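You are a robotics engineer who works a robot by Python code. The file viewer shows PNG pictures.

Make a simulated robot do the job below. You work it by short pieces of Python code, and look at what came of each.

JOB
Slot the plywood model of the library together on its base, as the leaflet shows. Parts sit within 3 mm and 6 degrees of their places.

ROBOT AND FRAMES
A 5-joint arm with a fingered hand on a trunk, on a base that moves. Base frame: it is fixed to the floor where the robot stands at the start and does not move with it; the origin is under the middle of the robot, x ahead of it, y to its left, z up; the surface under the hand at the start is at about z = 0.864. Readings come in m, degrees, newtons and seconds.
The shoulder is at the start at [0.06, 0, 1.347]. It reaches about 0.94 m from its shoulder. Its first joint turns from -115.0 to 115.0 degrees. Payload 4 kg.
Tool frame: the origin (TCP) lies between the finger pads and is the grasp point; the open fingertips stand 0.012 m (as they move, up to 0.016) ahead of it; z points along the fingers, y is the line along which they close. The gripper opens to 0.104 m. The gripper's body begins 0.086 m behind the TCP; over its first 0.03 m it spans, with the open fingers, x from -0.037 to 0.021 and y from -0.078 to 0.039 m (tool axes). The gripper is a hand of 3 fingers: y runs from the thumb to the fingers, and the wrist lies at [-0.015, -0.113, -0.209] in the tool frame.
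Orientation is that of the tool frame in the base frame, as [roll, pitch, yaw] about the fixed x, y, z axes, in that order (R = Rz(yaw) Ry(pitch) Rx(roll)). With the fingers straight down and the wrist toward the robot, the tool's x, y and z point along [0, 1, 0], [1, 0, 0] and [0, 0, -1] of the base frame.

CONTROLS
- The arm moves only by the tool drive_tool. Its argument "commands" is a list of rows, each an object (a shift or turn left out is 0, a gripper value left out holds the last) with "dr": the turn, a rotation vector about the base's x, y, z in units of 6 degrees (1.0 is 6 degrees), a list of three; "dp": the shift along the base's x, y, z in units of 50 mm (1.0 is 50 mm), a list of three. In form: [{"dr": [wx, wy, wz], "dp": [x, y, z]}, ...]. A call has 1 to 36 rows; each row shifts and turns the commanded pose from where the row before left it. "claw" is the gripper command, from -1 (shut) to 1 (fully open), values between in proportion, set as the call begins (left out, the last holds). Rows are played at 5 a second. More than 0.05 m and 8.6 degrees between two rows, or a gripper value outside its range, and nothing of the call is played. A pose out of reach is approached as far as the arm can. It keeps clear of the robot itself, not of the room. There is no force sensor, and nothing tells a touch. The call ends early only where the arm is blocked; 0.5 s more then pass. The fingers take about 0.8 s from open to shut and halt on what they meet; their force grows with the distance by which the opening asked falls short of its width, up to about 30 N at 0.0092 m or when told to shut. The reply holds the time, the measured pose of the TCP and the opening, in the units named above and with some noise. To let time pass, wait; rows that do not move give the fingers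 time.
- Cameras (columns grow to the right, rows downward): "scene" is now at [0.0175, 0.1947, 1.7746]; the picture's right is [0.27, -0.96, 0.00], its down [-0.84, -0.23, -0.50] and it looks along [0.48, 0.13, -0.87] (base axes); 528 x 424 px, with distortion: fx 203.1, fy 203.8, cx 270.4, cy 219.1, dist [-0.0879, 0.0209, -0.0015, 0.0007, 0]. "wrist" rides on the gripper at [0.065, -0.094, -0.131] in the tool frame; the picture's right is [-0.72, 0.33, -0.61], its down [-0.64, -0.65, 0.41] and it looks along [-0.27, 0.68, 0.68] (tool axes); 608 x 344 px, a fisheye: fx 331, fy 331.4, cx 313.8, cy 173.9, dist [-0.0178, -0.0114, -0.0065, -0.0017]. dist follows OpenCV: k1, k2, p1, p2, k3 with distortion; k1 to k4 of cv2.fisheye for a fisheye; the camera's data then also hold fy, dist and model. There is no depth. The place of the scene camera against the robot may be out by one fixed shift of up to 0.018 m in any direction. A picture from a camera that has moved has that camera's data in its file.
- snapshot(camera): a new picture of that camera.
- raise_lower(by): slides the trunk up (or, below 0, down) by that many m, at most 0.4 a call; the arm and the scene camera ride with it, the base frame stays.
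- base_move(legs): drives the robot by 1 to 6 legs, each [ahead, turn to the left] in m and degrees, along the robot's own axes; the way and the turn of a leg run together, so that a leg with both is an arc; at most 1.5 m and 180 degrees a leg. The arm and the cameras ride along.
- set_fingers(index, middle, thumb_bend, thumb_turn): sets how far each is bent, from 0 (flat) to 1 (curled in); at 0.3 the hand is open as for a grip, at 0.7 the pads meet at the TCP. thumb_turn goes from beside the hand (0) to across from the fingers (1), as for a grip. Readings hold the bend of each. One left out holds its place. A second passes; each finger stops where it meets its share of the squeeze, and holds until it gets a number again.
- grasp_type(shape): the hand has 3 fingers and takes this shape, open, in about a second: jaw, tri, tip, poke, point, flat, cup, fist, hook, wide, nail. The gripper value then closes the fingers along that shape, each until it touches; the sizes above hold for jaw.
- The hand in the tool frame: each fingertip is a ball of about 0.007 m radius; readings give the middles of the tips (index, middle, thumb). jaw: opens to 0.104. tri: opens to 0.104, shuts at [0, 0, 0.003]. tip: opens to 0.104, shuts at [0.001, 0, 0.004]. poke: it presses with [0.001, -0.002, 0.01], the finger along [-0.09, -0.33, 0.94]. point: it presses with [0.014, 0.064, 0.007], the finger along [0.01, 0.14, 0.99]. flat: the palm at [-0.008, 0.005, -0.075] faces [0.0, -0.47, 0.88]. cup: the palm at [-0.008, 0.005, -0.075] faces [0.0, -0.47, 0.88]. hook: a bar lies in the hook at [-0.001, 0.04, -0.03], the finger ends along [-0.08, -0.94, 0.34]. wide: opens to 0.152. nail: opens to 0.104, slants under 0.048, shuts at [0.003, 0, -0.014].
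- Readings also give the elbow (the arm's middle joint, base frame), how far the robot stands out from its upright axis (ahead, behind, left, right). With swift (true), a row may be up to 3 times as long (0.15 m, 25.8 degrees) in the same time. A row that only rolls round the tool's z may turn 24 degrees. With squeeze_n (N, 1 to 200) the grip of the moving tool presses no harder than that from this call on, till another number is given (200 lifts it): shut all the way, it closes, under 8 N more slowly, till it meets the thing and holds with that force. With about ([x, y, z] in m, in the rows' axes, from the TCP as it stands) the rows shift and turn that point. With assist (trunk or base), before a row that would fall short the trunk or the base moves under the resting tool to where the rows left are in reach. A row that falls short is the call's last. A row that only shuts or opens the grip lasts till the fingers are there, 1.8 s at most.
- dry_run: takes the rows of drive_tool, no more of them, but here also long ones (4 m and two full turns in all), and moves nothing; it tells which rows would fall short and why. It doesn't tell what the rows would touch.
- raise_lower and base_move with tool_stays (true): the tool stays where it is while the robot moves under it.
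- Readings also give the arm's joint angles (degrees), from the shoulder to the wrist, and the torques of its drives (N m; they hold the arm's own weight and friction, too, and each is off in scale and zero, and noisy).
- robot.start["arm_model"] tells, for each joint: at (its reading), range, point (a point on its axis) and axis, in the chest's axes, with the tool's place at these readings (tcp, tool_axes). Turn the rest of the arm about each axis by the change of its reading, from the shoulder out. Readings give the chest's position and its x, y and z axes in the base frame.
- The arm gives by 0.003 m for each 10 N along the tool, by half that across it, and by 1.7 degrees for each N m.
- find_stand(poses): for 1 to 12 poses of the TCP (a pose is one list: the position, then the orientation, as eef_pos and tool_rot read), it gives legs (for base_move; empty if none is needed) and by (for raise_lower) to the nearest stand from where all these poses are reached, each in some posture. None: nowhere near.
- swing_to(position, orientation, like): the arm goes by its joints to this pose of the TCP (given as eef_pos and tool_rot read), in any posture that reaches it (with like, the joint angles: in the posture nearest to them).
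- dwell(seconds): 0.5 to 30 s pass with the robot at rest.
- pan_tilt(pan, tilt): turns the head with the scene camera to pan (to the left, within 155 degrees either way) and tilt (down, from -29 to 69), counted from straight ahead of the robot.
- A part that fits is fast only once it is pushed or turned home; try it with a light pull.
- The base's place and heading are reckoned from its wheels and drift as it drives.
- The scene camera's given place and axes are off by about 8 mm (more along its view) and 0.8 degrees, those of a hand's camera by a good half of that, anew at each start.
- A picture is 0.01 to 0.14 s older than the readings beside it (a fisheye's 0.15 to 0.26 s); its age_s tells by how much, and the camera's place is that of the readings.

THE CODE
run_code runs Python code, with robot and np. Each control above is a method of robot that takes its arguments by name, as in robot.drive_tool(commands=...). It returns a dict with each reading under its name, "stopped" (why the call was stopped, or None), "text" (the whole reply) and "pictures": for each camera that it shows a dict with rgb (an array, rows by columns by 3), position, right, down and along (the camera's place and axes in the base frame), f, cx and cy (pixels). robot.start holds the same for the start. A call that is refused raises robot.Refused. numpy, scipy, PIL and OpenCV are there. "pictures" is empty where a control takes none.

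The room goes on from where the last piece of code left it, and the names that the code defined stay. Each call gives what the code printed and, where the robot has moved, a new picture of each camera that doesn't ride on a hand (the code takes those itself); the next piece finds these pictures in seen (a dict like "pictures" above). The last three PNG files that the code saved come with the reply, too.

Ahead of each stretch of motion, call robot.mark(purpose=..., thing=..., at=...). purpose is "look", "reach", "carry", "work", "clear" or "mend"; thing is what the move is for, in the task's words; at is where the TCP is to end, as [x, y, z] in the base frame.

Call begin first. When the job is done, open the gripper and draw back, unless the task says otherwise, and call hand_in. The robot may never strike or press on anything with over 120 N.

Request:
begin()

```text
The code runs in /workdir/runs/start0.
time: 0.0
eef_pos: [0.452, 0.0296, 1.021]
tool_rot: [151.4, -2.2, 90.9]
opening: 0.1036
shape: jaw
bend: [0.3, 0.3, 0.3, 0.97]
fingertips: [[0.0065, 0.0578, 0.0021], [-0.0108, 0.0591, 0.0041], [0.0003, -0.0587, 0.002]]
joint angles: [-1.8, 59.4, 0.0, 145.8, 0.0, -90.8, 2.5]
joint torques: [-0.36, -13.83, -1.35, 1.84, -0.07, -1.09, 0.09]
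elbow: [0.3712, 0.0072, 1.4898]
trunk travel left (down, up): [-0.86, 0.13]
robot x, y, heading: [0.0013, 0.0006, -0.2]
stands out: [0.516, 0.286, 0.326, 0.326]
chest position: [0.0005, 0.0006, 1.3467]
chest axes: [[1.0, 0.0, 0.0], [0.0, 1.0, -0.0001], [0.0, 0.0001, 1.0]]
head pan, tilt: [15.6, 60.2]
at 0 s; pictures: scene
```

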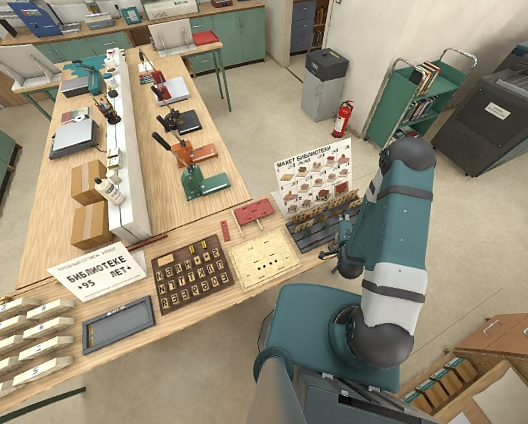

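```python
import cv2, json
from PIL import Image
print(robot.start.keys())
print(robot.start['arm_model'])
s=robot.snapshot(camera='scene'); w=robot.snapshot(camera='wrist')
print(s['text']); print(w['text'])
p=s['pictures']['scene']; q=w['pictures']['wrist']
print({k:v for k,v in p.items() if k!='rgb'})
print({k:v for k,v in q.items() if k!='rgb'})
Image.fromarray(p['rgb'][120:320,190:400]).resize((1260,1200),Image.LANCZOS).save('a.png')
Image.fromarray(q['rgb']).resize((1216,688),Image.LANCZOS).save('b.png')
```

```text
dict_keys(['stopped', 'text', 'time', 'eef_pos', 'tool_rot', 'opening', 'shape', 'bend', 'fingertips', 'joint angles', 'joint torques', 'elbow', 'trunk travel left (down, up)', 'robot x, y, heading', 'stands out', 'chest position', 'chest axes', 'head pan, tilt', 'pictures', 'arm_model'])
{'at': [-1.82, 59.41, 0.0, 145.82, 0.0, -90.82, 2.46], 'range': [[-112.0, 112.0], [-18.0, 155.0], [0.0, 0.0], [2.0, 147.0], [0.0, 0.0], [-115.0, 115.0], [-172.0, 172.0]], 'point': [[0.06, -0.0001, -0.0999], [0.06, -0.0001, 0.0001], [0.1476, 0.0027, 0.0519], [0.371, 0.0097, 0.1406], [0.3564, 0.0093, 0.022], [0.2537, 0.0061, -0.1961], [0.3174, 0.0081, -0.225]], 'axis': [[0.0, 0.0001, -1.0], [-0.0317, 0.9995, 0.0001], [0.0, 0.0, 0.0], [-0.0317, 0.9995, 0.0001], [0.0, 0.0, 0.0], [-0.0317, 0.9995, 0.0001], [0.9102, 0.0289, -0.4132]], 'slides': [False, False, False, False, False, False, False], 'tcp': [0.4531, 0.029, -0.3249], 'tool_axes': [[-0.014, 0.9991, 0.0391], [0.8784, -0.0064, 0.4779], [0.4778, 0.0411, -0.8775]]}
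taken
taken
{'position': array([0.0175, 0.1947, 1.7746]), 'right': array([ 2.691e-01, -9.631e-01,  1.000e-04]), 'down': array([-0.8362, -0.2337, -0.4962]), 'along': array([ 0.4779,  0.1335, -0.8682]), 'f': 203.1, 'cx': 270.4, 'cy': 219.1, 'fy': 203.8, 'dist': array([-0.0879,  0.0209, -0.0015,  0.0007,  0.    ]), 'model': 'radial', 'age_s': 0.021}
{'position': array([0.3087, 0.0908, 1.0943]), 'right': array([ 0.0032, -0.7457,  0.6663]), 'down': array([-0.37  , -0.6199, -0.6919]), 'along': array([ 0.929 , -0.2443, -0.2779]), 'f': 331.0, 'cx': 313.8, 'cy': 173.9, 'fy': 331.4, 'dist': array([-0.0178, -0.0114, -0.0065, -0.0017]), 'model': 'fisheye', 'age_s': 0.213}
at 0 s; pictures: a.png, b.png
```

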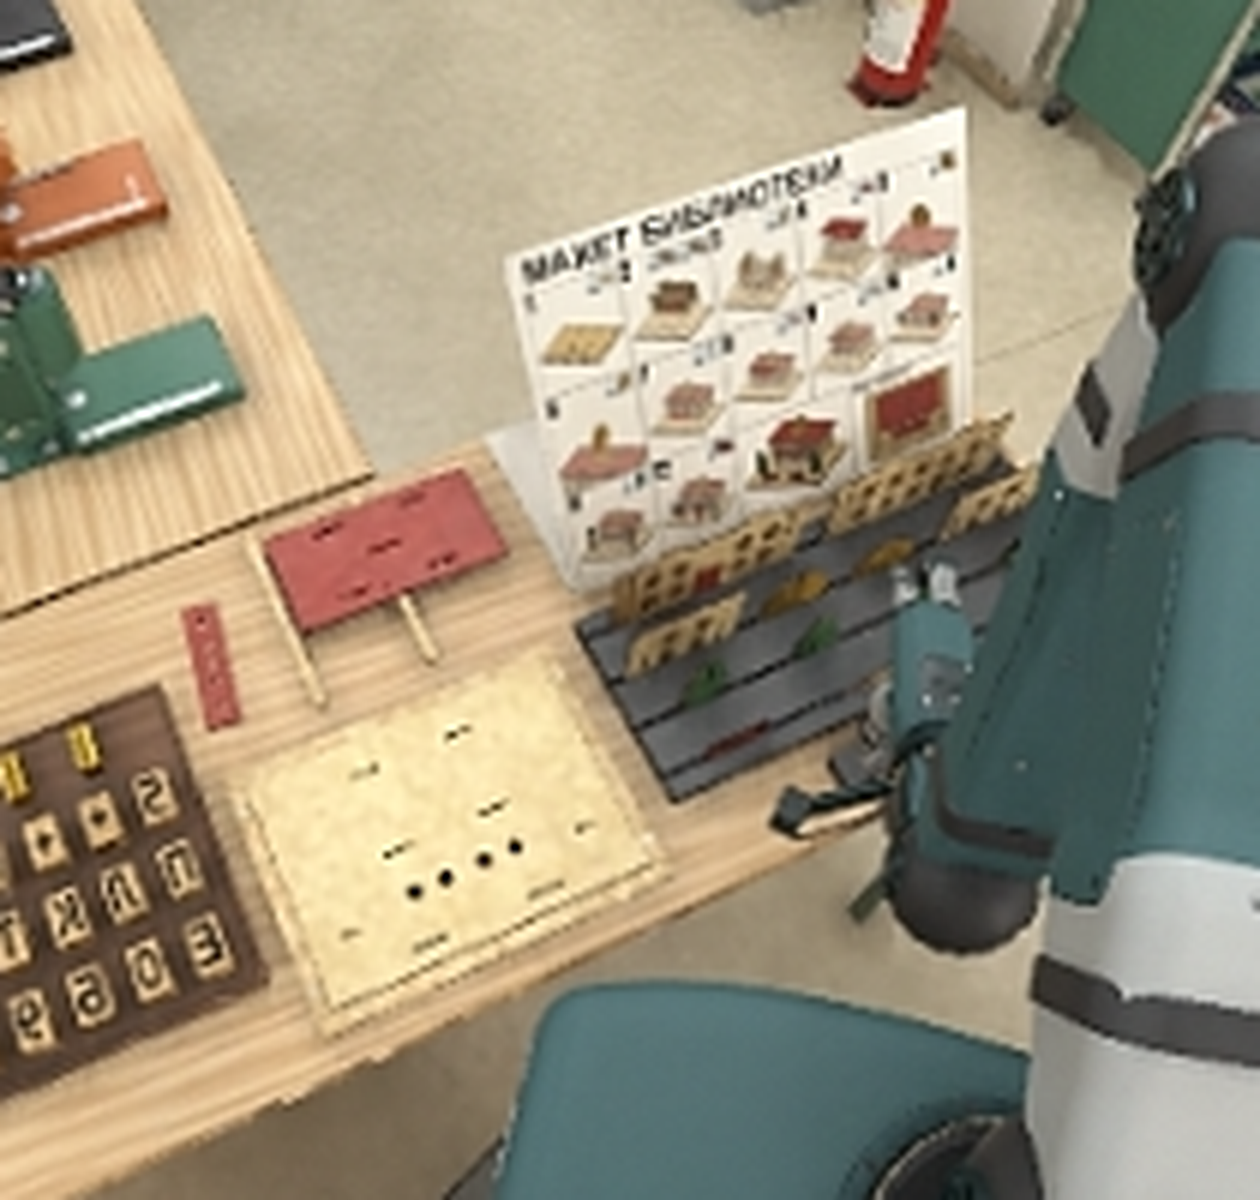

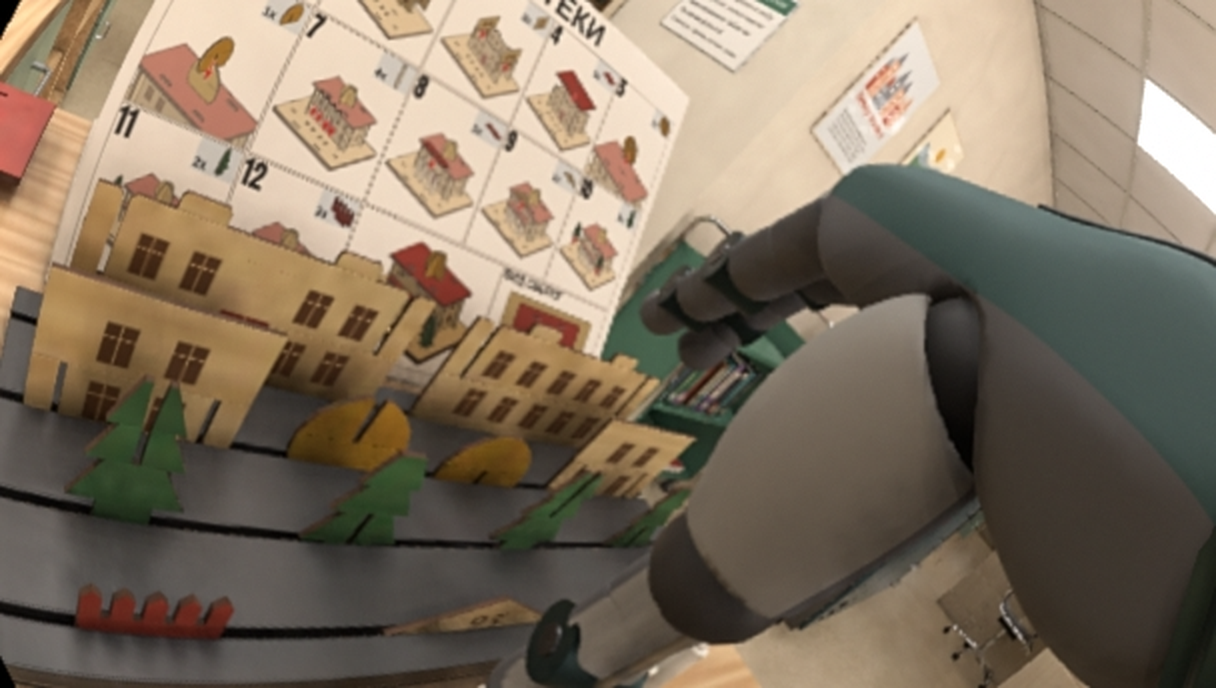

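```python
import time, pickle
from scipy.spatial.transform import Rotation as Rot
from scipy.optimize import least_squares
np.set_printoptions(precision=4,suppress=True,linewidth=160)
def camR(c): 
    M=np.stack([c['right'],c['down'],c['along']],1); u,_,vt=np.linalg.svd(M); return u@vt
def projc(c,Pc):
    Pc=np.asarray(Pc,float); x,y,z=Pc[...,0],Pc[...,1],Pc[...,2]; d=c['dist']
    if c['model']=='fisheye':
        r=np.hypot(x,y)+1e-12; th=np.arctan2(r,z); t2=th*th
        td=th*(1+t2*(d[0]+t2*(d[1]+t2*(d[2]+t2*d[3]))))
        u,v=td*x/r,td*y/r
        u=np.where(th>1.45,1e3,u)
    else:
        a,b=x/z,y/z; r2=a*a+b*b; k=1+r2*(d[0]+r2*(d[1]+r2*d[4]))
        u=a*k+2*d[2]*a*b+d[3]*(r2+2*a*a); v=b*k+d[2]*(r2+2*b*b)+2*d[3]*a*b
        u=np.where(z<=0,1e3,u)
    return np.stack([c['f']*u+c['cx'],c['fy']*v+c['cy']],-1)
def proj(c,P): return projc(c,(np.asarray(P,float)-c['position'])@camR(c))
def ray(c,uv):
    uv=np.asarray(uv,float).reshape(-1,1,2); K=np.array([[c['f'],0,c['cx']],[0,c['fy'],c['cy']],[0,0,1]])
    if c['model']=='fisheye':
        a=(uv[:,0]-[c['cx'],c['cy']])/[c['f'],c['fy']]; td=np.linalg.norm(a,axis=1)+1e-12; th=td.copy(); d=c['dist']
        for _ in range(30):
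            t2=th*th; th=td/(1+t2*(d[0]+t2*(d[1]+t2*(d[2]+t2*d[3]))))
        D=np.c_[a/td[:,None]*np.sin(th)[:,None],np.cos(th)]
    else:
        n=cv2.undistortPointsIter(uv,K,np.array(c['dist']),None,None,(3,100,1e-9))[:,0]; D=np.c_[n,np.ones(len(n))]
    D/=np.linalg.norm(D,axis=1)[:,None]; return D@camR(c).T
def hit(c,uv,p0,n=(0,0,1)):
    if np.isscalar(p0): p0=[0,0,p0]
    D=ray(c,uv); n=np.array(n,float); t=((np.array(p0)-c['position'])@n)/(D@n); return c['position']+D*t[:,None]
def rectify(c,o,ex,ey,w,h,res):
    # image: columns along ex, rows along ey, origin o
    I,J=np.meshgrid(np.arange(int(w/res)),np.arange(int(h/res)))
    P=np.array(o)+I[...,None]*res*np.array(ex,float)+J[...,None]*res*np.array(ey,float)
    m=proj(c,P).astype(np.float32)
    return cv2.remap(c['rgb'],m[...,0],m[...,1],cv2.INTER_CUBIC)
def snap(cam,n=4):
    L=[robot.snapshot(camera=cam) for _ in range(n)]
    c=dict(L[-1]['pictures'][cam]); c['rgb']=np.mean([l['pictures'][cam]['rgb'].astype(float) for l in L],0).round().astype(np.uint8)
    for k in ['position','right','down','along']: c[k]=np.mean([l['pictures'][cam][k] for l in L],0)
    c['all']=L
    return c
def save(im,name): Image.fromarray(im).save(name)
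print(s.keys())
S0=snap('scene',8); W0=snap('wrist',8)
print([l['pictures']['wrist']['position'] for l in W0['all']])
def grid(im,x1,y1,res,step=0.05):
    im=im.copy()
    for x in np.arange(np.floor(x1/step)*step,x1-im.shape[0]*res,-step):
        r=int(round((x1-x)/res)); cv2.line(im,(0,r),(12,r),(0,0,255),1); cv2.putText(im,'%.2f'%x,(14,r+4),0,0.45,(0,0,255),1)
    for y in np.arange(np.floor(y1/step)*step,y1-im.shape[1]*res,-step):
        r=int(round((y1-y)/res)); cv2.line(im,(r,0),(r,12),(0,0,255),1); cv2.putText(im,'%.2f'%y,(r-16,26),0,0.45,(0,0,255),1)
    return im
save(grid(rectify(S0,[0.85,0.6,0.864],[0,-1,0],[-1,0,0],1.0,0.65,0.0007),0.85,0.6,0.0007),'a.png')
save(cv2.resize(W0['rgb'],None,fx=2.5,fy=2.5,interpolation=cv2.INTER_CUBIC),'b.png')
```

```text
dict_keys(['stopped', 'text', 'taken', 'pictures'])
[array([0.3087, 0.0908, 1.0943]), array([0.3087, 0.0908, 1.0943]), array([0.3087, 0.0908, 1.0943]), array([0.3087, 0.0908, 1.0943]), array([0.3087, 0.0908, 1.0943]), array([0.3087, 0.0908, 1.0943]), array([0.3087, 0.0908, 1.0943]), array([0.3087, 0.0908, 1.0943])]
at 0 s; pictures: a.png, b.png
```

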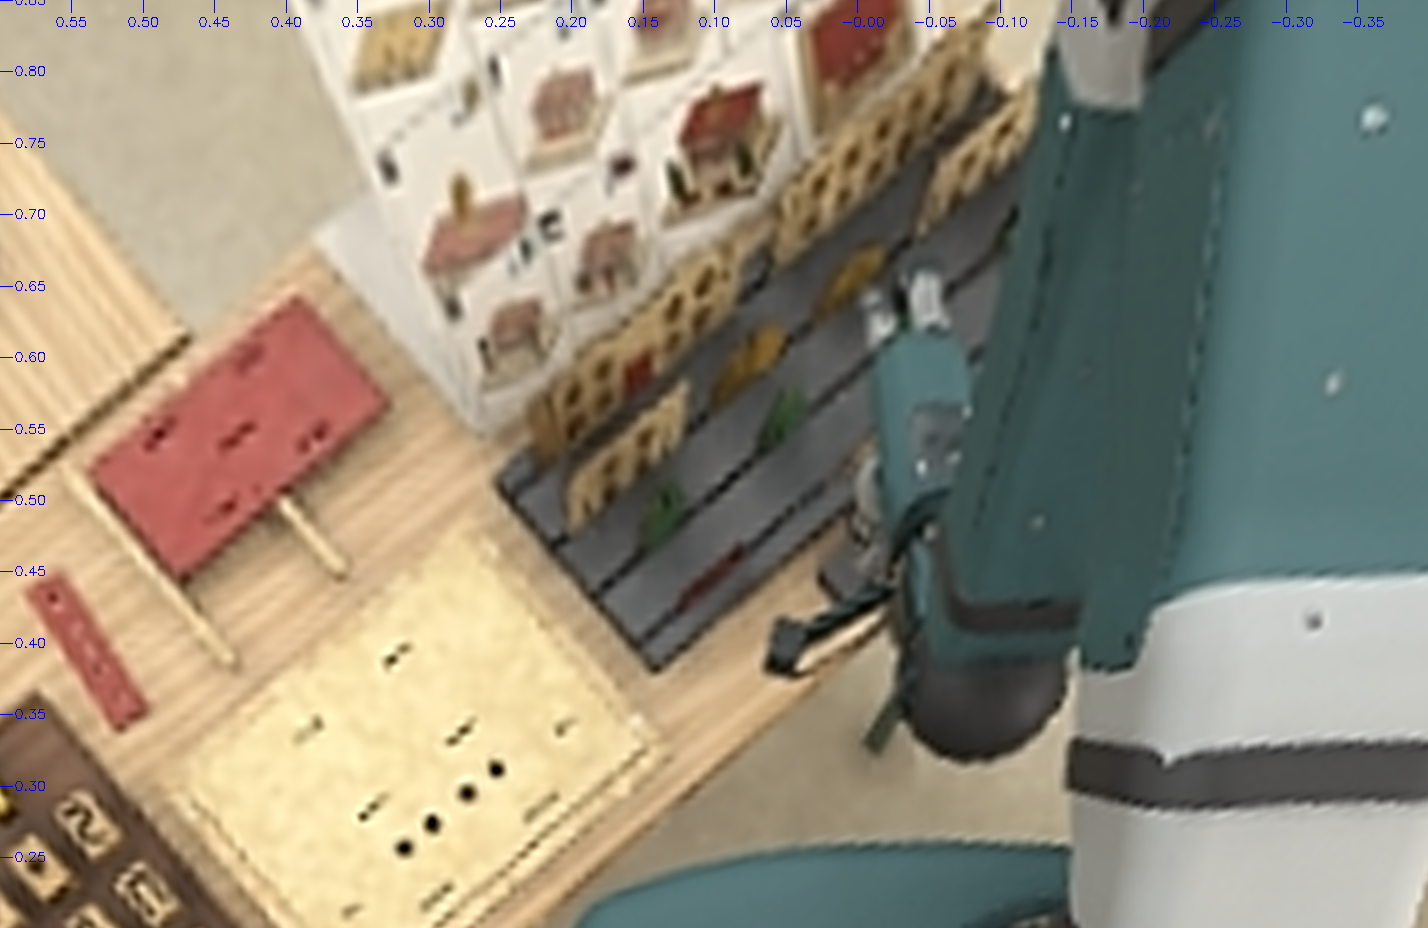

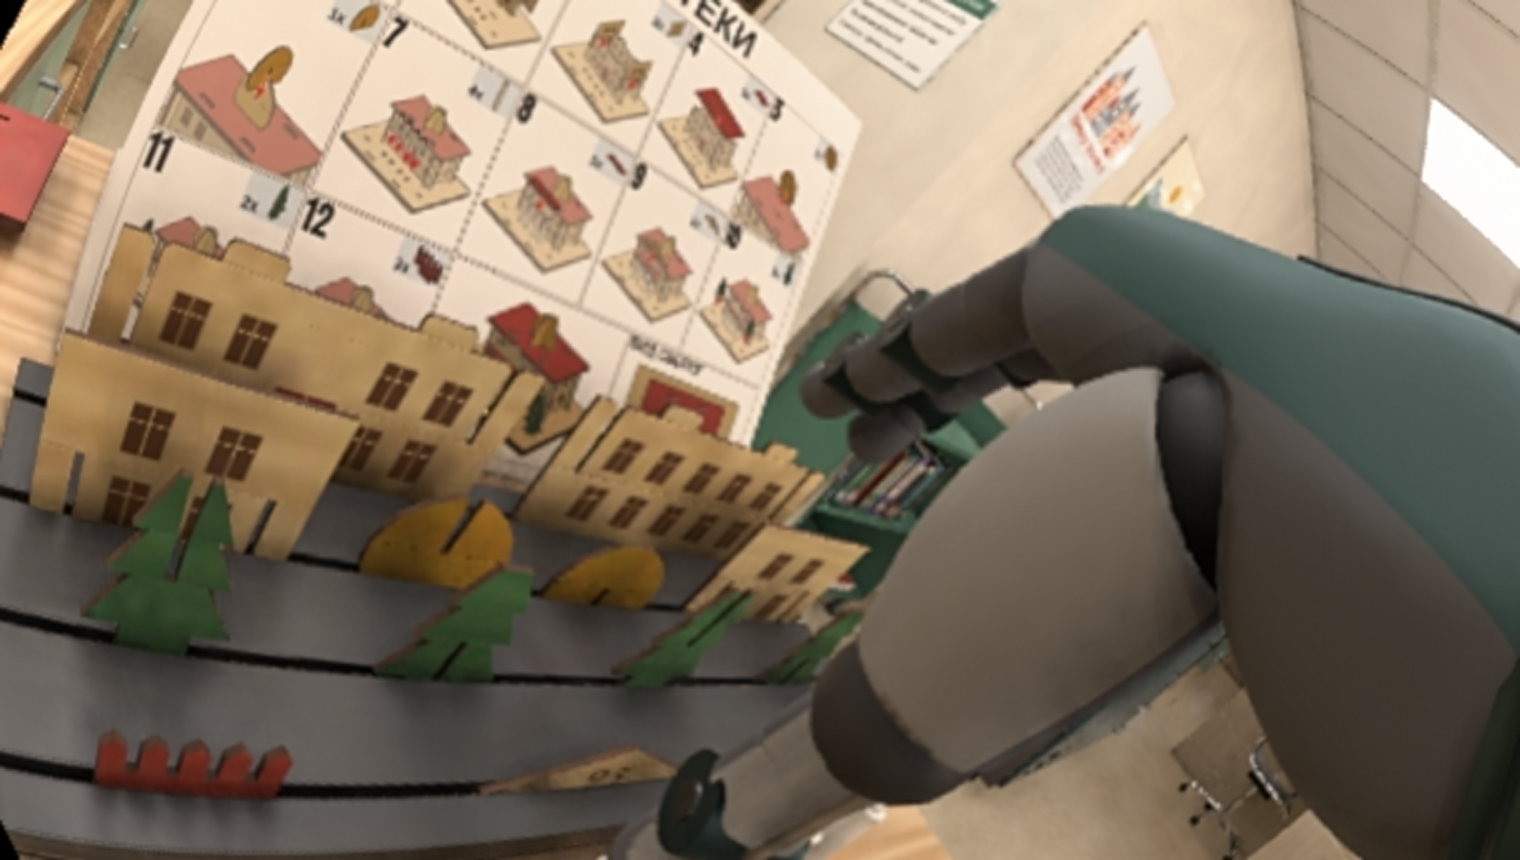

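```python
A0=np.radians(39.0); U=np.array([np.cos(A0),np.sin(A0),0]); V=np.array([-np.sin(A0),np.cos(A0),0]); Z=np.array([0,0,1.])
def tv(c,u1,v1,du,dv,z,res,step=0.05):
    return grid(rectify(c,U*u1+V*v1+Z*z,-V,-U,dv,du,res),u1,v1,res,step)
save(tv(S0,0.8,0.6,1.2,1.5,0.864,0.001,0.1),'a.png')
save(tv(S0,0.8,0.35,0.55,0.75,0.870,0.0005),'b.png')
save(cv2.resize(S0['rgb'],None,fx=3,fy=3,interpolation=cv2.INTER_CUBIC),'c.png')
```

```text
at 0 s; pictures: a.png, b.png, c.png
```

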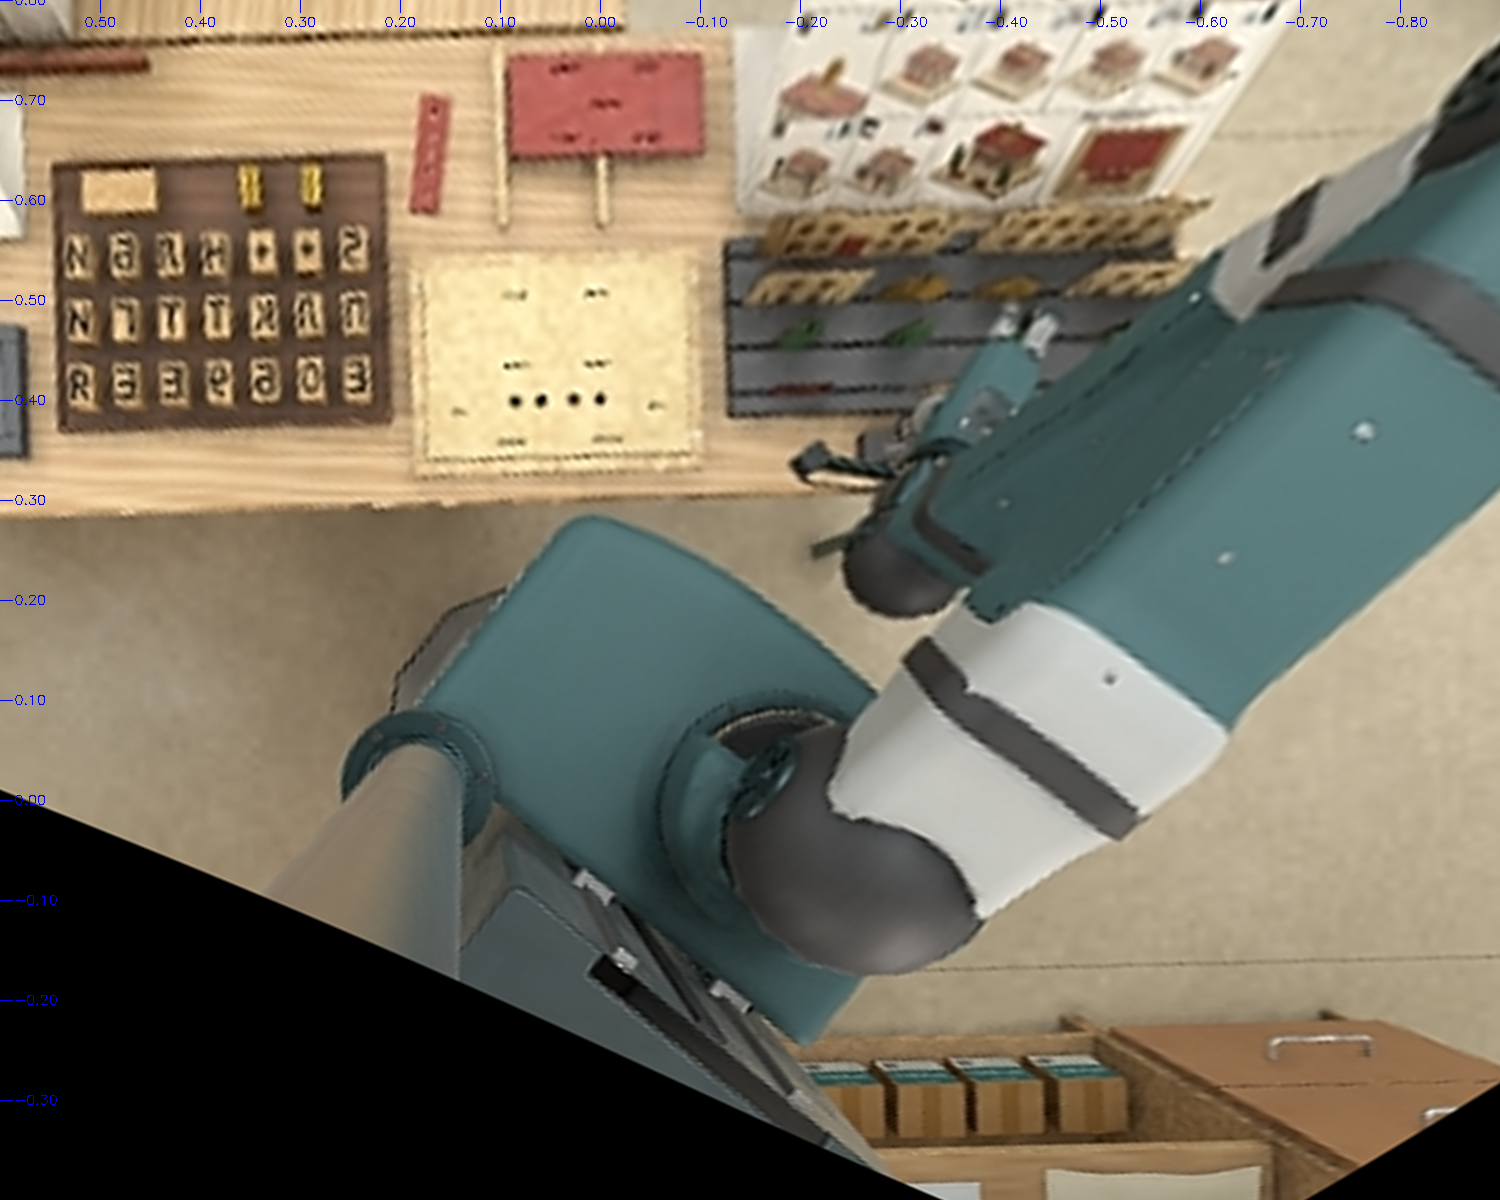

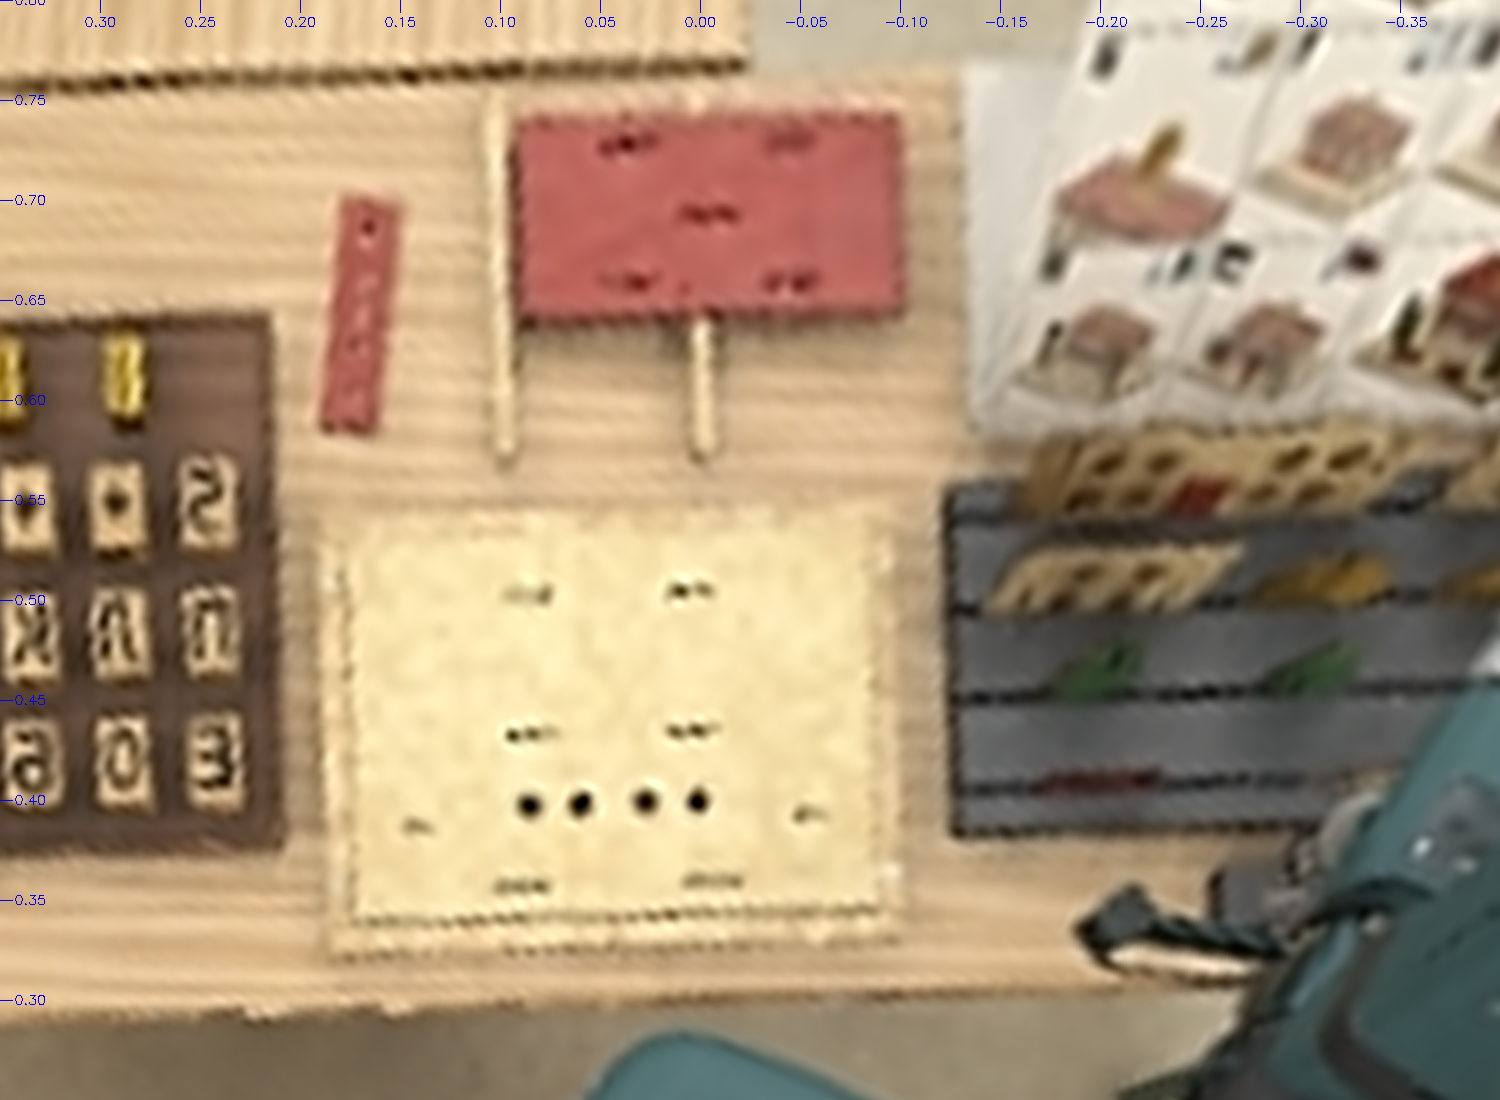

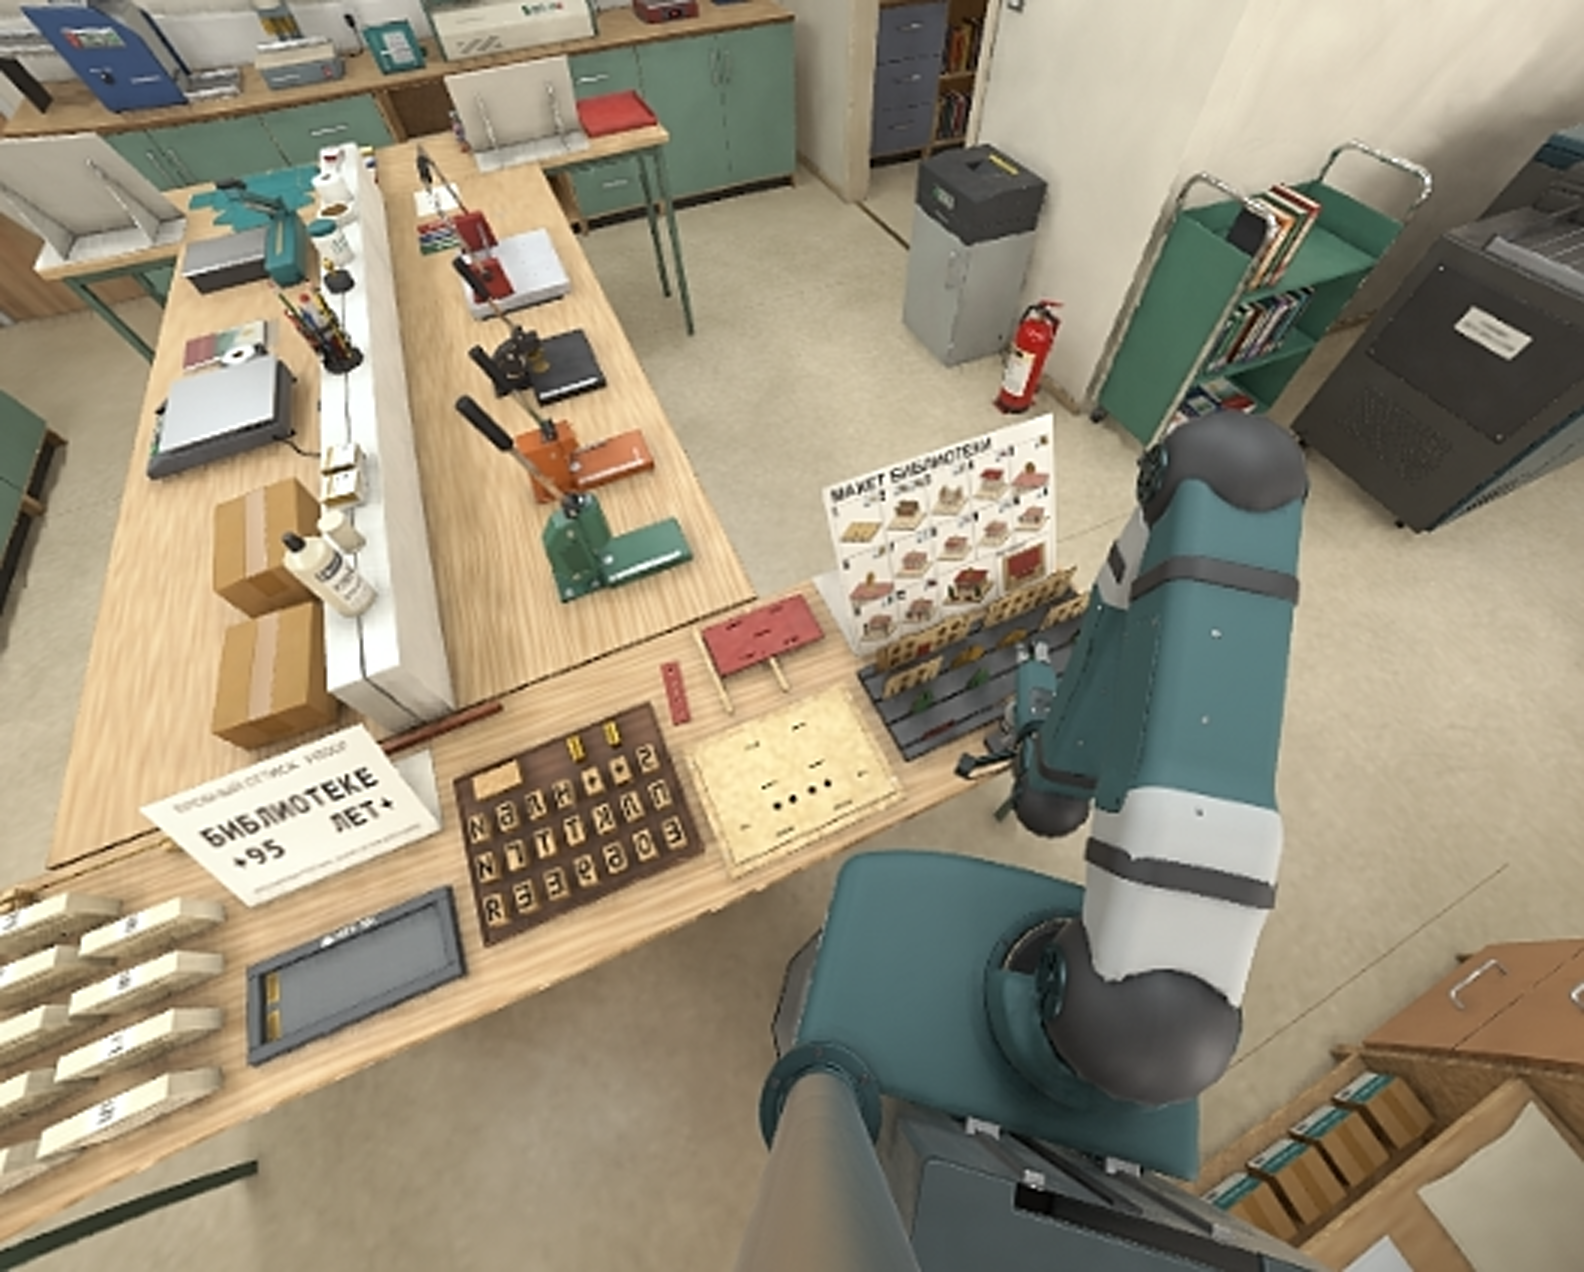

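```python
def uvz(P): P=np.atleast_2d(P); return np.c_[P@U,P@V,P[:,2]]
def s3(p): return (np.array(p,float)+0.5)/3-0.5
print('cab floor',uvz(hit(S0,s3([[1200,1180],[1340,1050],[1365,1047]]),0.0)))
for z in (0.75,0.9): print('cab top',z,uvz(hit(S0,s3([[1330,1272],[1520,1080],[1584,1100]]),z)))
print('leg',uvz(hit(S0,s3([[250,1168]]),0.0)))
print('chest',uvz(hit(S0,s3([[850,860],[800,1040],[1195,1175],[1085,885]]),1.2)), hit(S0,s3([[850,860],[800,1040],[1195,1175],[1085,885],[820,1100]]),1.2))
print('base',hit(S0,s3([[775,1020],[790,970],[820,935]]),0.3))
# triangulate leaflet corners
def tri(obs):
    A=np.zeros((3,3)); b=np.zeros(3)
    for c,p in obs:
        d=ray(c,p)[0]; M=np.eye(3)-np.outer(d,d); A+=M; b+=M@c['position']
    X=np.linalg.solve(A,b); return X,[np.linalg.norm(proj(c,X)-p) for c,p in obs]
def w25(p): return (np.array(p,float)+0.5)/2.5-0.5
for n,a,b in [('leaf TR',[1053,414],[860,122]),('"11"',[855,611],[157,152]),('"7"',[889,547],[392,33]),('12',[897,597],[318,218]),('fence L',[921,738],[97,780]),('rack',[858,671],[20,360])]:
    X,e=tri([(S0,s3(a)),(W0,w25(b))]); print(n,uvz(X),e)
am=robot.start['arm_model']
def fk(q):
    R=np.eye(3); t=np.zeros(3)
    for i in (0,1,3,5,6):
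        Ri=Rot.from_rotvec(np.array(am['axis'][i])/np.linalg.norm(am['axis'][i])*np.radians(q[i]-am['at'][i])).as_matrix(); p=np.array(am['point'][i])
        t=t+R@(p-Ri@p); R=R@Ri
    return R@np.array(am['tcp'])+t, R@np.array(am['tool_axes']).T
Rt0=np.array(am['tool_axes']).T
print('roll axis in tool',Rt0.T@np.array(am['axis'][6]),'pt',Rt0.T@(np.array(am['point'][6])-am['tcp']),'wrist',Rt0.T@(np.array(am['point'][5])-am['tcp']))
print(fk([0,59.41,0,145.82,0,-90.82,0]))
R0=Rot.from_euler('xyz',robot.start['tool_rot'],degrees=True).as_matrix()
print(R0.T@(W0['position']-robot.start['eef_pos']), (R0.T@camR(W0)).T)
print(robot.start['eef_pos'],robot.start['tool_rot'],robot.start['joint angles'])
```

```text
cab floor [[-0.6137 -0.5418  0.    ]
 [-0.5601 -1.0583  0.    ]
 [-0.5846 -1.125   0.    ]]
cab top 0.75 [[-0.443  -0.3458  0.75  ]
 [-0.4068 -0.7694  0.75  ]
 [-0.4562 -0.8297  0.75  ]]
cab top 0.9 [[-0.3582 -0.2747  0.9   ]
 [-0.3273 -0.6363  0.9   ]
 [-0.3695 -0.6877  0.9   ]]
leg [[0.3017 1.5571 0.    ]]
chest [[ 0.2276  0.0627  1.2   ]
 [ 0.1108  0.1623  1.2   ]
 [-0.1025 -0.079   1.2   ]
 [ 0.1185 -0.1249  1.2   ]] [[ 0.1374  0.192   1.2   ]
 [-0.016   0.1959  1.2   ]
 [-0.0299 -0.1259  1.2   ]
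 [ 0.1707 -0.0225  1.2   ]
 [-0.0529  0.1687  1.2   ]]
base [[-0.0464  0.2595  0.3   ]
 [ 0.0575  0.2567  0.3   ]
 [ 0.1455  0.2124  0.3   ]]
leaf TR [[ 0.741  -0.5411  1.1306]] [np.float64(1.465444646925438), np.float64(3.830644878517584)]
"11" [[ 0.6237 -0.1419  0.9433]] [np.float64(1.2852732593515395), np.float64(5.517433525186953)]
"7" [[ 0.6706 -0.2185  1.0192]] [np.float64(1.256465994996599), np.float64(4.966917267777091)]
12 [[ 0.6237 -0.2217  0.943 ]] [np.float64(0.6392140786263865), np.float64(2.7417115146080357)]
fence L [[ 0.3917 -0.1505  0.9038]] [np.float64(1.431050920707901), np.float64(9.379659678467915)]
rack [[ 0.5431 -0.1134  0.8907]] [np.float64(1.4722133348737612), np.float64(6.912633770111158)]
roll axis in tool [-0.      0.6019  0.7987] pt [-0.0151 -0.0713 -0.1534] wrist [-0.0151 -0.1135 -0.2092]
(array([ 0.4535,  0.015 , -0.3255]), array([[ 0.    ,  0.8781,  0.4786],
       [ 1.    , -0.    ,  0.0001],
       [ 0.    ,  0.4786, -0.878 ]]))
[ 0.0662 -0.0911 -0.1303] [[-0.7195  0.325  -0.6138]
 [-0.6401 -0.6531  0.4046]
 [-0.2694  0.684   0.6779]]
[0.452, 0.0296, 1.021] [151.4, -2.2, 90.9] [-1.8, 59.4, 0.0, 145.8, 0.0, -90.8, 2.5]
at 0 s; pictures: none, as the robot has not moved
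```

```python
print('leg R',uvz(hit(S0,s3([[998,818]]),0.0)))
def Rz(a): return Rot.from_euler('z',a,degrees=True).as_matrix()
RD=np.array([[0,1,0],[1,0,0],[0,0,-1.]])  # tool down, y along +x
def eul(R): return Rot.from_matrix(R).as_euler('xyz',degrees=True)
def Rof(r): return Rot.from_euler('xyz',r['tool_rot'],degrees=True).as_matrix()
def row(p0,R0,p1,R1): return {'dp':list((np.array(p1)-p0)/0.05),'dr':list(np.degrees(Rot.from_matrix(R1@R0.T).as_rotvec())/6)}
p0=np.array(robot.start['eef_pos']); 
for az in (80,90,95,100,108,-90,-108):
  for rad in (0.62,):
    rows=[];pp,RR=p0,R0
    for k in np.linspace(0,1,7)[1:]:
        Q=Rz(az*k); p1=np.array([0.06,0,0])+Q@np.array([0.4+(rad-0.4)*k,0.0151,1.0]); R1=Q@RD
        rows.append(row(pp,RR,p1,R1)); pp,RR=p1,R1
    r=robot.dry_run(commands=rows); print(az,rad,r['text'][:600]); print()
```

```text
leg R [[ 0.3513 -0.551   0.    ]]
80 0.62 every row is in reach
fingertips at the last pose, as now bent (base frame): [[0.158, 0.671, 0.998], [0.175, 0.669, 0.997], [0.144, 0.555, 0.999]]

90 0.62 every row is in reach
fingertips at the last pose, as now bent (base frame): [[0.04, 0.678, 0.998], [0.057, 0.678, 0.997], [0.046, 0.56, 0.999]]

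95 0.62 every row is in reach
fingertips at the last pose, as now bent (base frame): [[-0.019, 0.673, 0.998], [-0.002, 0.676, 0.997], [-0.003, 0.557, 0.999]]

100 0.62 every row is in reach
fingertips at the last pose, as now bent (base frame): [[-0.077, 0.664, 0.998], [-0.061, 0.668, 0.997], [-0.051, 0.549, 0.999]]

108 0.62 every row is in reach
fingertips at the last pose, as now bent (base frame): [[-0.169, 0.638, 0.998], [-0.153, 0.644, 0.997], [-0.127, 0.528, 0.999]]

-90 0.62 every row is in reach
fingertips at the last pose, as now bent (base frame): [[0.082, -0.679, 0.998], [0.065, -0.68, 0.997], [0.076, -0.562, 0.999]]

-108 0.62 would fall short: row 1 (row 1: joint 3 at its end (1 is at the shoulder); short by 0.117 m and 25.0 degrees; another posture of the arm reaches the last pose; with assist the robot looks for a place from which the rows are in reach)
fingertips at the last pose, as now bent (base frame): [[-0.128, -0.652, 0.998], [-0.145, -0.647, 0.997], [-0.098, -0.539, 0.999]]
at 0 s; pictures: scene
```

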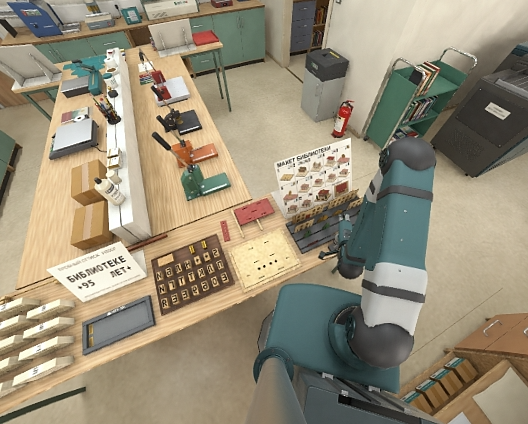

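```python
robot.mark(purpose='look',thing='free floor along the table',at=[0.452,0.03,1.021])
r=robot.pan_tilt(pan=140,tilt=62); print(r['text'])
S1=snap('scene',3)
save(tv(S1,0.6,1.2,1.5,1.8,0.0,0.0015,0.1),'a.png')
save(cv2.resize(S1['rgb'],None,fx=2,fy=2,interpolation=cv2.INTER_CUBIC),'c.png')
print(S1['position'])
```

```text
time: 2.5
eef_pos: [0.452, 0.0296, 1.021]
tool_rot: [151.4, -2.2, 90.9]
opening: 0.1036
shape: jaw
bend: [0.3, 0.3, 0.3, 0.97]
fingertips: [[0.0065, 0.0578, 0.0021], [-0.0108, 0.0591, 0.0041], [0.0003, -0.0587, 0.002]]
joint angles: [-1.8, 59.4, 0.0, 145.8, 0.0, -90.8, 2.5]
joint torques: [-0.51, -13.91, -1.34, 1.84, -0.06, -1.1, 0.06]
elbow: [0.3712, 0.0072, 1.4898]
trunk travel left (down, up): [-0.86, 0.13]
robot x, y, heading: [0.0013, 0.0006, -0.2]
stands out: [0.516, 0.286, 0.326, 0.326]
chest position: [0.0005, 0.0006, 1.3467]
chest axes: [[1.0, 0.0, 0.0], [0.0, 1.0, -0.0001], [0.0, 0.0001, 1.0]]
head pan, tilt: [139.9, 62.0]
[-0.1194  0.223   1.7722]
at 2 s; pictures: scene, a.png, c.png
```

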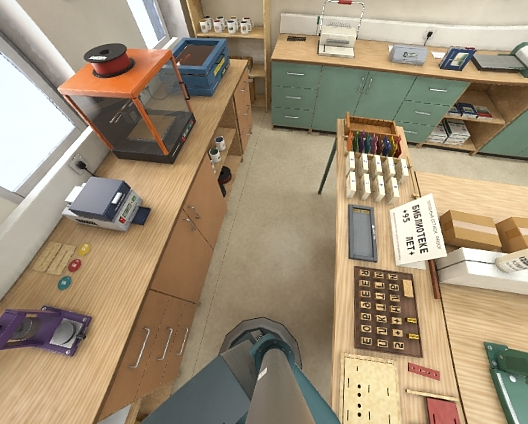

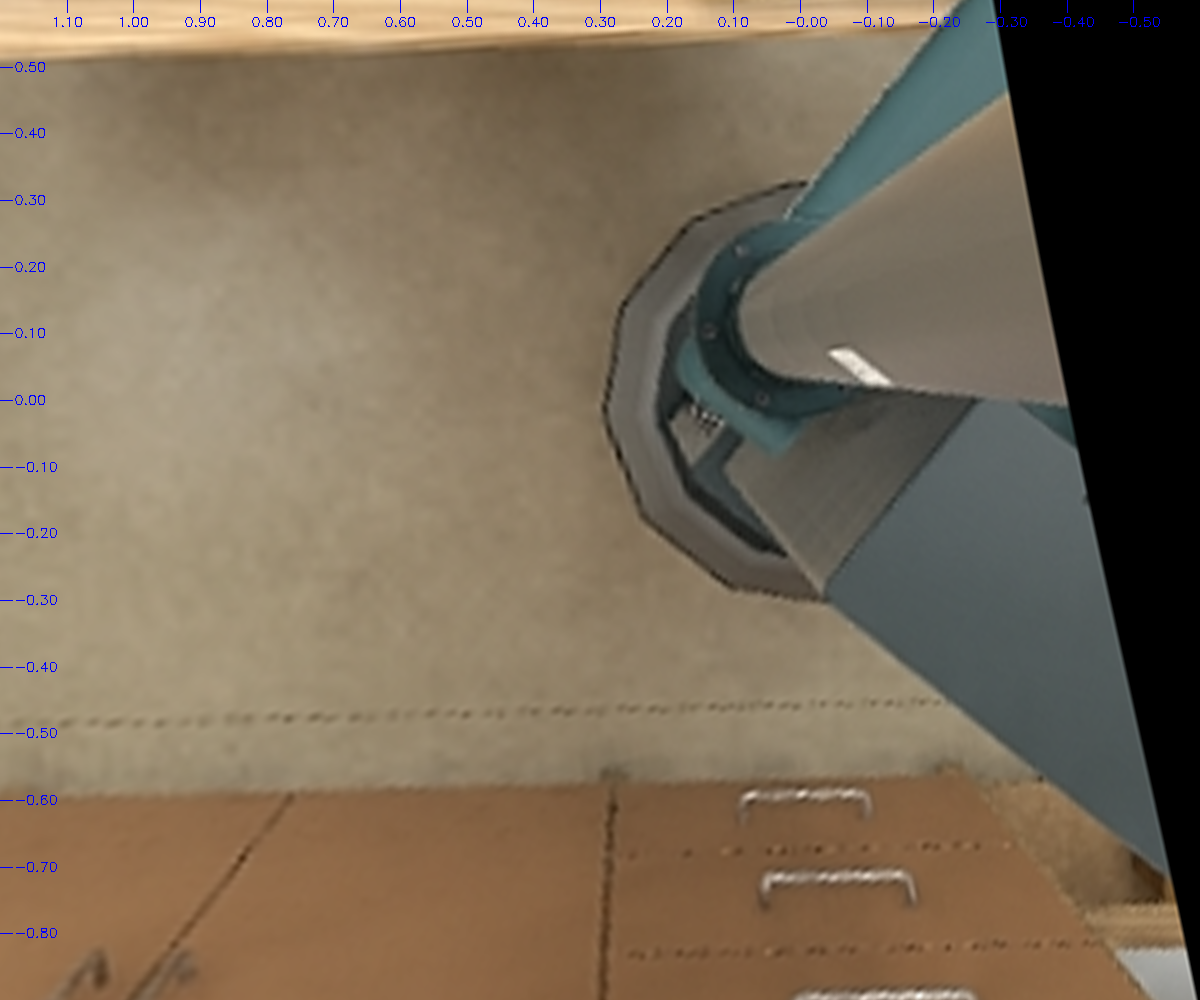

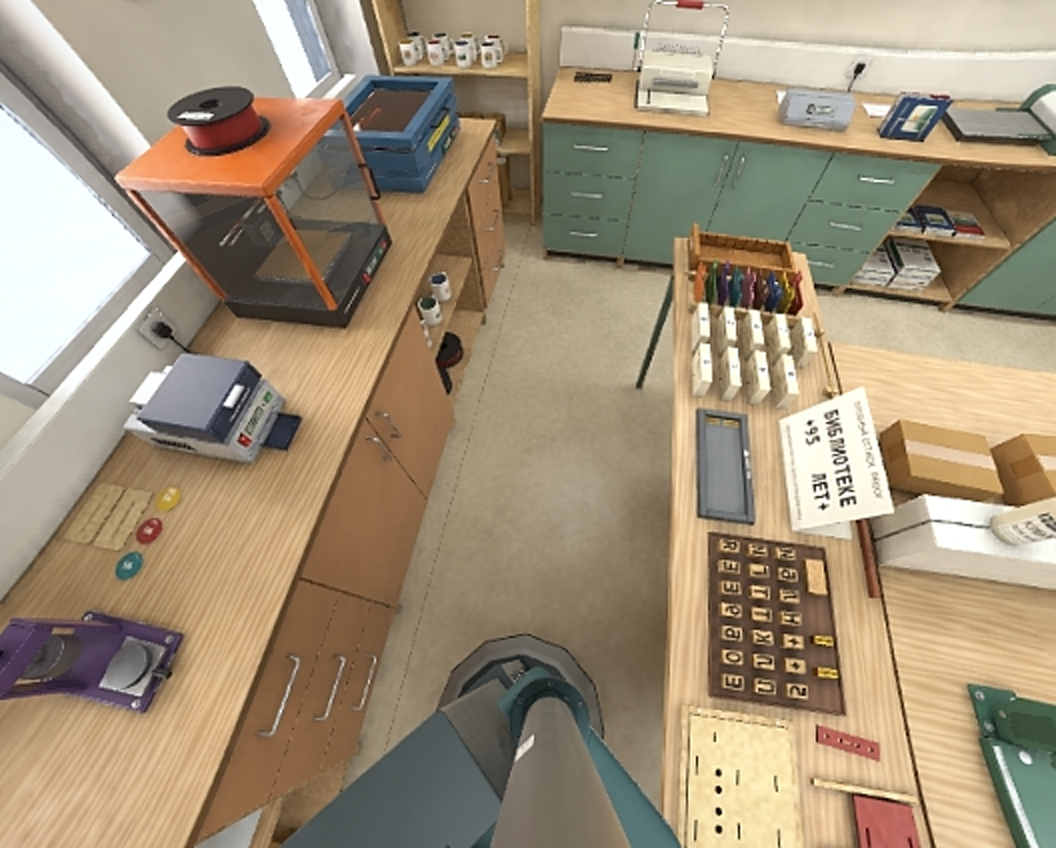

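```python
A0=np.radians(40.3); U=np.array([np.cos(A0),np.sin(A0),0]); V=np.array([-np.sin(A0),np.cos(A0),0]); T0=np.stack([U,V,Z],1)
def B(u,v,z): return U*u+V*v+Z*z
OFF=np.array([0.0151,0.1135,0.2092]); AX=np.array([0,0.6019,0.7987]); AX/=np.linalg.norm(AX)
last=r
def shoulder(r=None):
    r=r or last; C=np.array(r['chest axes']).T; return np.array(r['chest position'])+C@[0.06,0,0]
def Rpar(az,pit,rol):
    # pit: forward lean of the fingers from straight down, rol: about the roll axis (deg)
    return Rz(az)@Rot.from_euler('y',-pit,degrees=True).as_matrix()@RD@Rot.from_rotvec(AX*np.radians(rol)).as_matrix()
def par(R,az):
    M=Rz(-az)@R; a=M@AX; pit=np.degrees(np.arctan2(a[0],-a[2]))-np.degrees(np.arctan2(AX[1],AX[2]))
    rol=np.degrees(Rot.from_matrix(Rpar(0,pit,0).T@M).as_rotvec()@AX); return pit,rol
def azof(p,R,S):
    w=np.array(p)-R@OFF-S; return np.degrees(np.arctan2(w[1],w[0]))
def feas(p,pit,rol,S=None):
    S=shoulder() if S is None else S
    o=Rpar(0,pit,rol)@OFF; d=np.array(p)-S; rr=np.hypot(d[0],d[1])
    return Rpar(np.degrees(np.arctan2(d[1],d[0])-np.arcsin(o[1]/rr)),pit,rol)
PC=np.array([0.0662,-0.0911,-0.1303]); RC=R0.T@camR(W0)
def camat(p,R):
    c={k:W0[k] for k in ('f','fy','cx','cy','dist','model')}; M=R@RC
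    c.update(position=np.array(p)+R@PC,right=M[:,0],down=M[:,1],along=M[:,2]); return c
print(par(R0,azof(p0,R0,shoulder())))
leaf=np.array([B(.735,-.14,1.13),B(.73,-.555,1.13),B(.585,-.14,.87),B(.58,-.555,.87),B(.68,-.14,1.04),B(.68,-.35,1.04),B(.735,-.35,1.13)])
plate=np.array([B(.53,.17,.875),B(.53,-.09,.875),B(.335,.17,.875),B(.335,-.09,.875),B(.74,0,.88),B(.64,.16,.87)])
for (u,v,z,pit,rol) in [(.45,-.2,1.1,45,0),(.47,-.17,1.1,40,0),(.48,-.2,1.09,40,-20),(.48,-.2,1.1,45,20),(.50,-.22,1.12,35,0),(.45,-0.02,1.02,0,0),(.47,-0.04,1.05,0,0)]:
    p=B(u,v,z); R=feas(p,pit,rol); c=camat(p,R)
    print((u,v,z,pit,rol),uvz(c['position'])); print(proj(c,leaf if pit else plate).round().tolist())
```

```text
(np.float64(28.619065329110335), np.float64(2.3475349506035363))
(0.45, -0.2, 1.1, 45, 0) [[ 0.3334 -0.0763  1.1277]]
[[184.0, 57.0], [361.0, 216.0], [57.0, 295.0], [306.0, 370.0], [136.0, 129.0], [265.0, 219.0], [292.0, 154.0]]
(0.47, -0.17, 1.1, 40, 0) [[ 0.3467 -0.057   1.1413]]
[[228.0, 73.0], [401.0, 229.0], [99.0, 308.0], [338.0, 379.0], [180.0, 147.0], [308.0, 234.0], [336.0, 169.0]]
(0.48, -0.2, 1.09, 40, -20) [[ 0.3542 -0.0839  1.1089]]
[[264.0, 43.0], [375.0, 265.0], [45.0, 223.0], [263.0, 394.0], [191.0, 93.0], [284.0, 233.0], [333.0, 179.0]]
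(0.48, -0.2, 1.1, 45, 20) [[ 0.3637 -0.0832  1.1498]]
[[145.0, 93.0], [380.0, 180.0], [115.0, 378.0], [376.0, 349.0], [125.0, 187.0], [287.0, 222.0], [291.0, 146.0]]
(0.5, -0.22, 1.12, 35, 0) [[ 0.3896 -0.0996  1.1745]]
[[183.0, 41.0], [390.0, 210.0], [53.0, 306.0], [317.0, 370.0], [126.0, 129.0], [279.0, 220.0], [313.0, 146.0]]
(0.45, -0.02, 1.02, 0, 0) [[0.3583 0.0454 1.1503]]
[[109.0, 92.0], [299.0, 257.0], [-26.0, 233.0], [219.0, 428.0], [309.0, 97.0], [179.0, 54.0]]
(0.47, -0.04, 1.05, 0, 0) [[0.3815 0.0297 1.1803]]
[[73.0, 112.0], [262.0, 264.0], [-37.0, 253.0], [187.0, 429.0], [274.0, 100.0], [141.0, 67.0]]
at 2 s; pictures: none, as the robot has not moved
```

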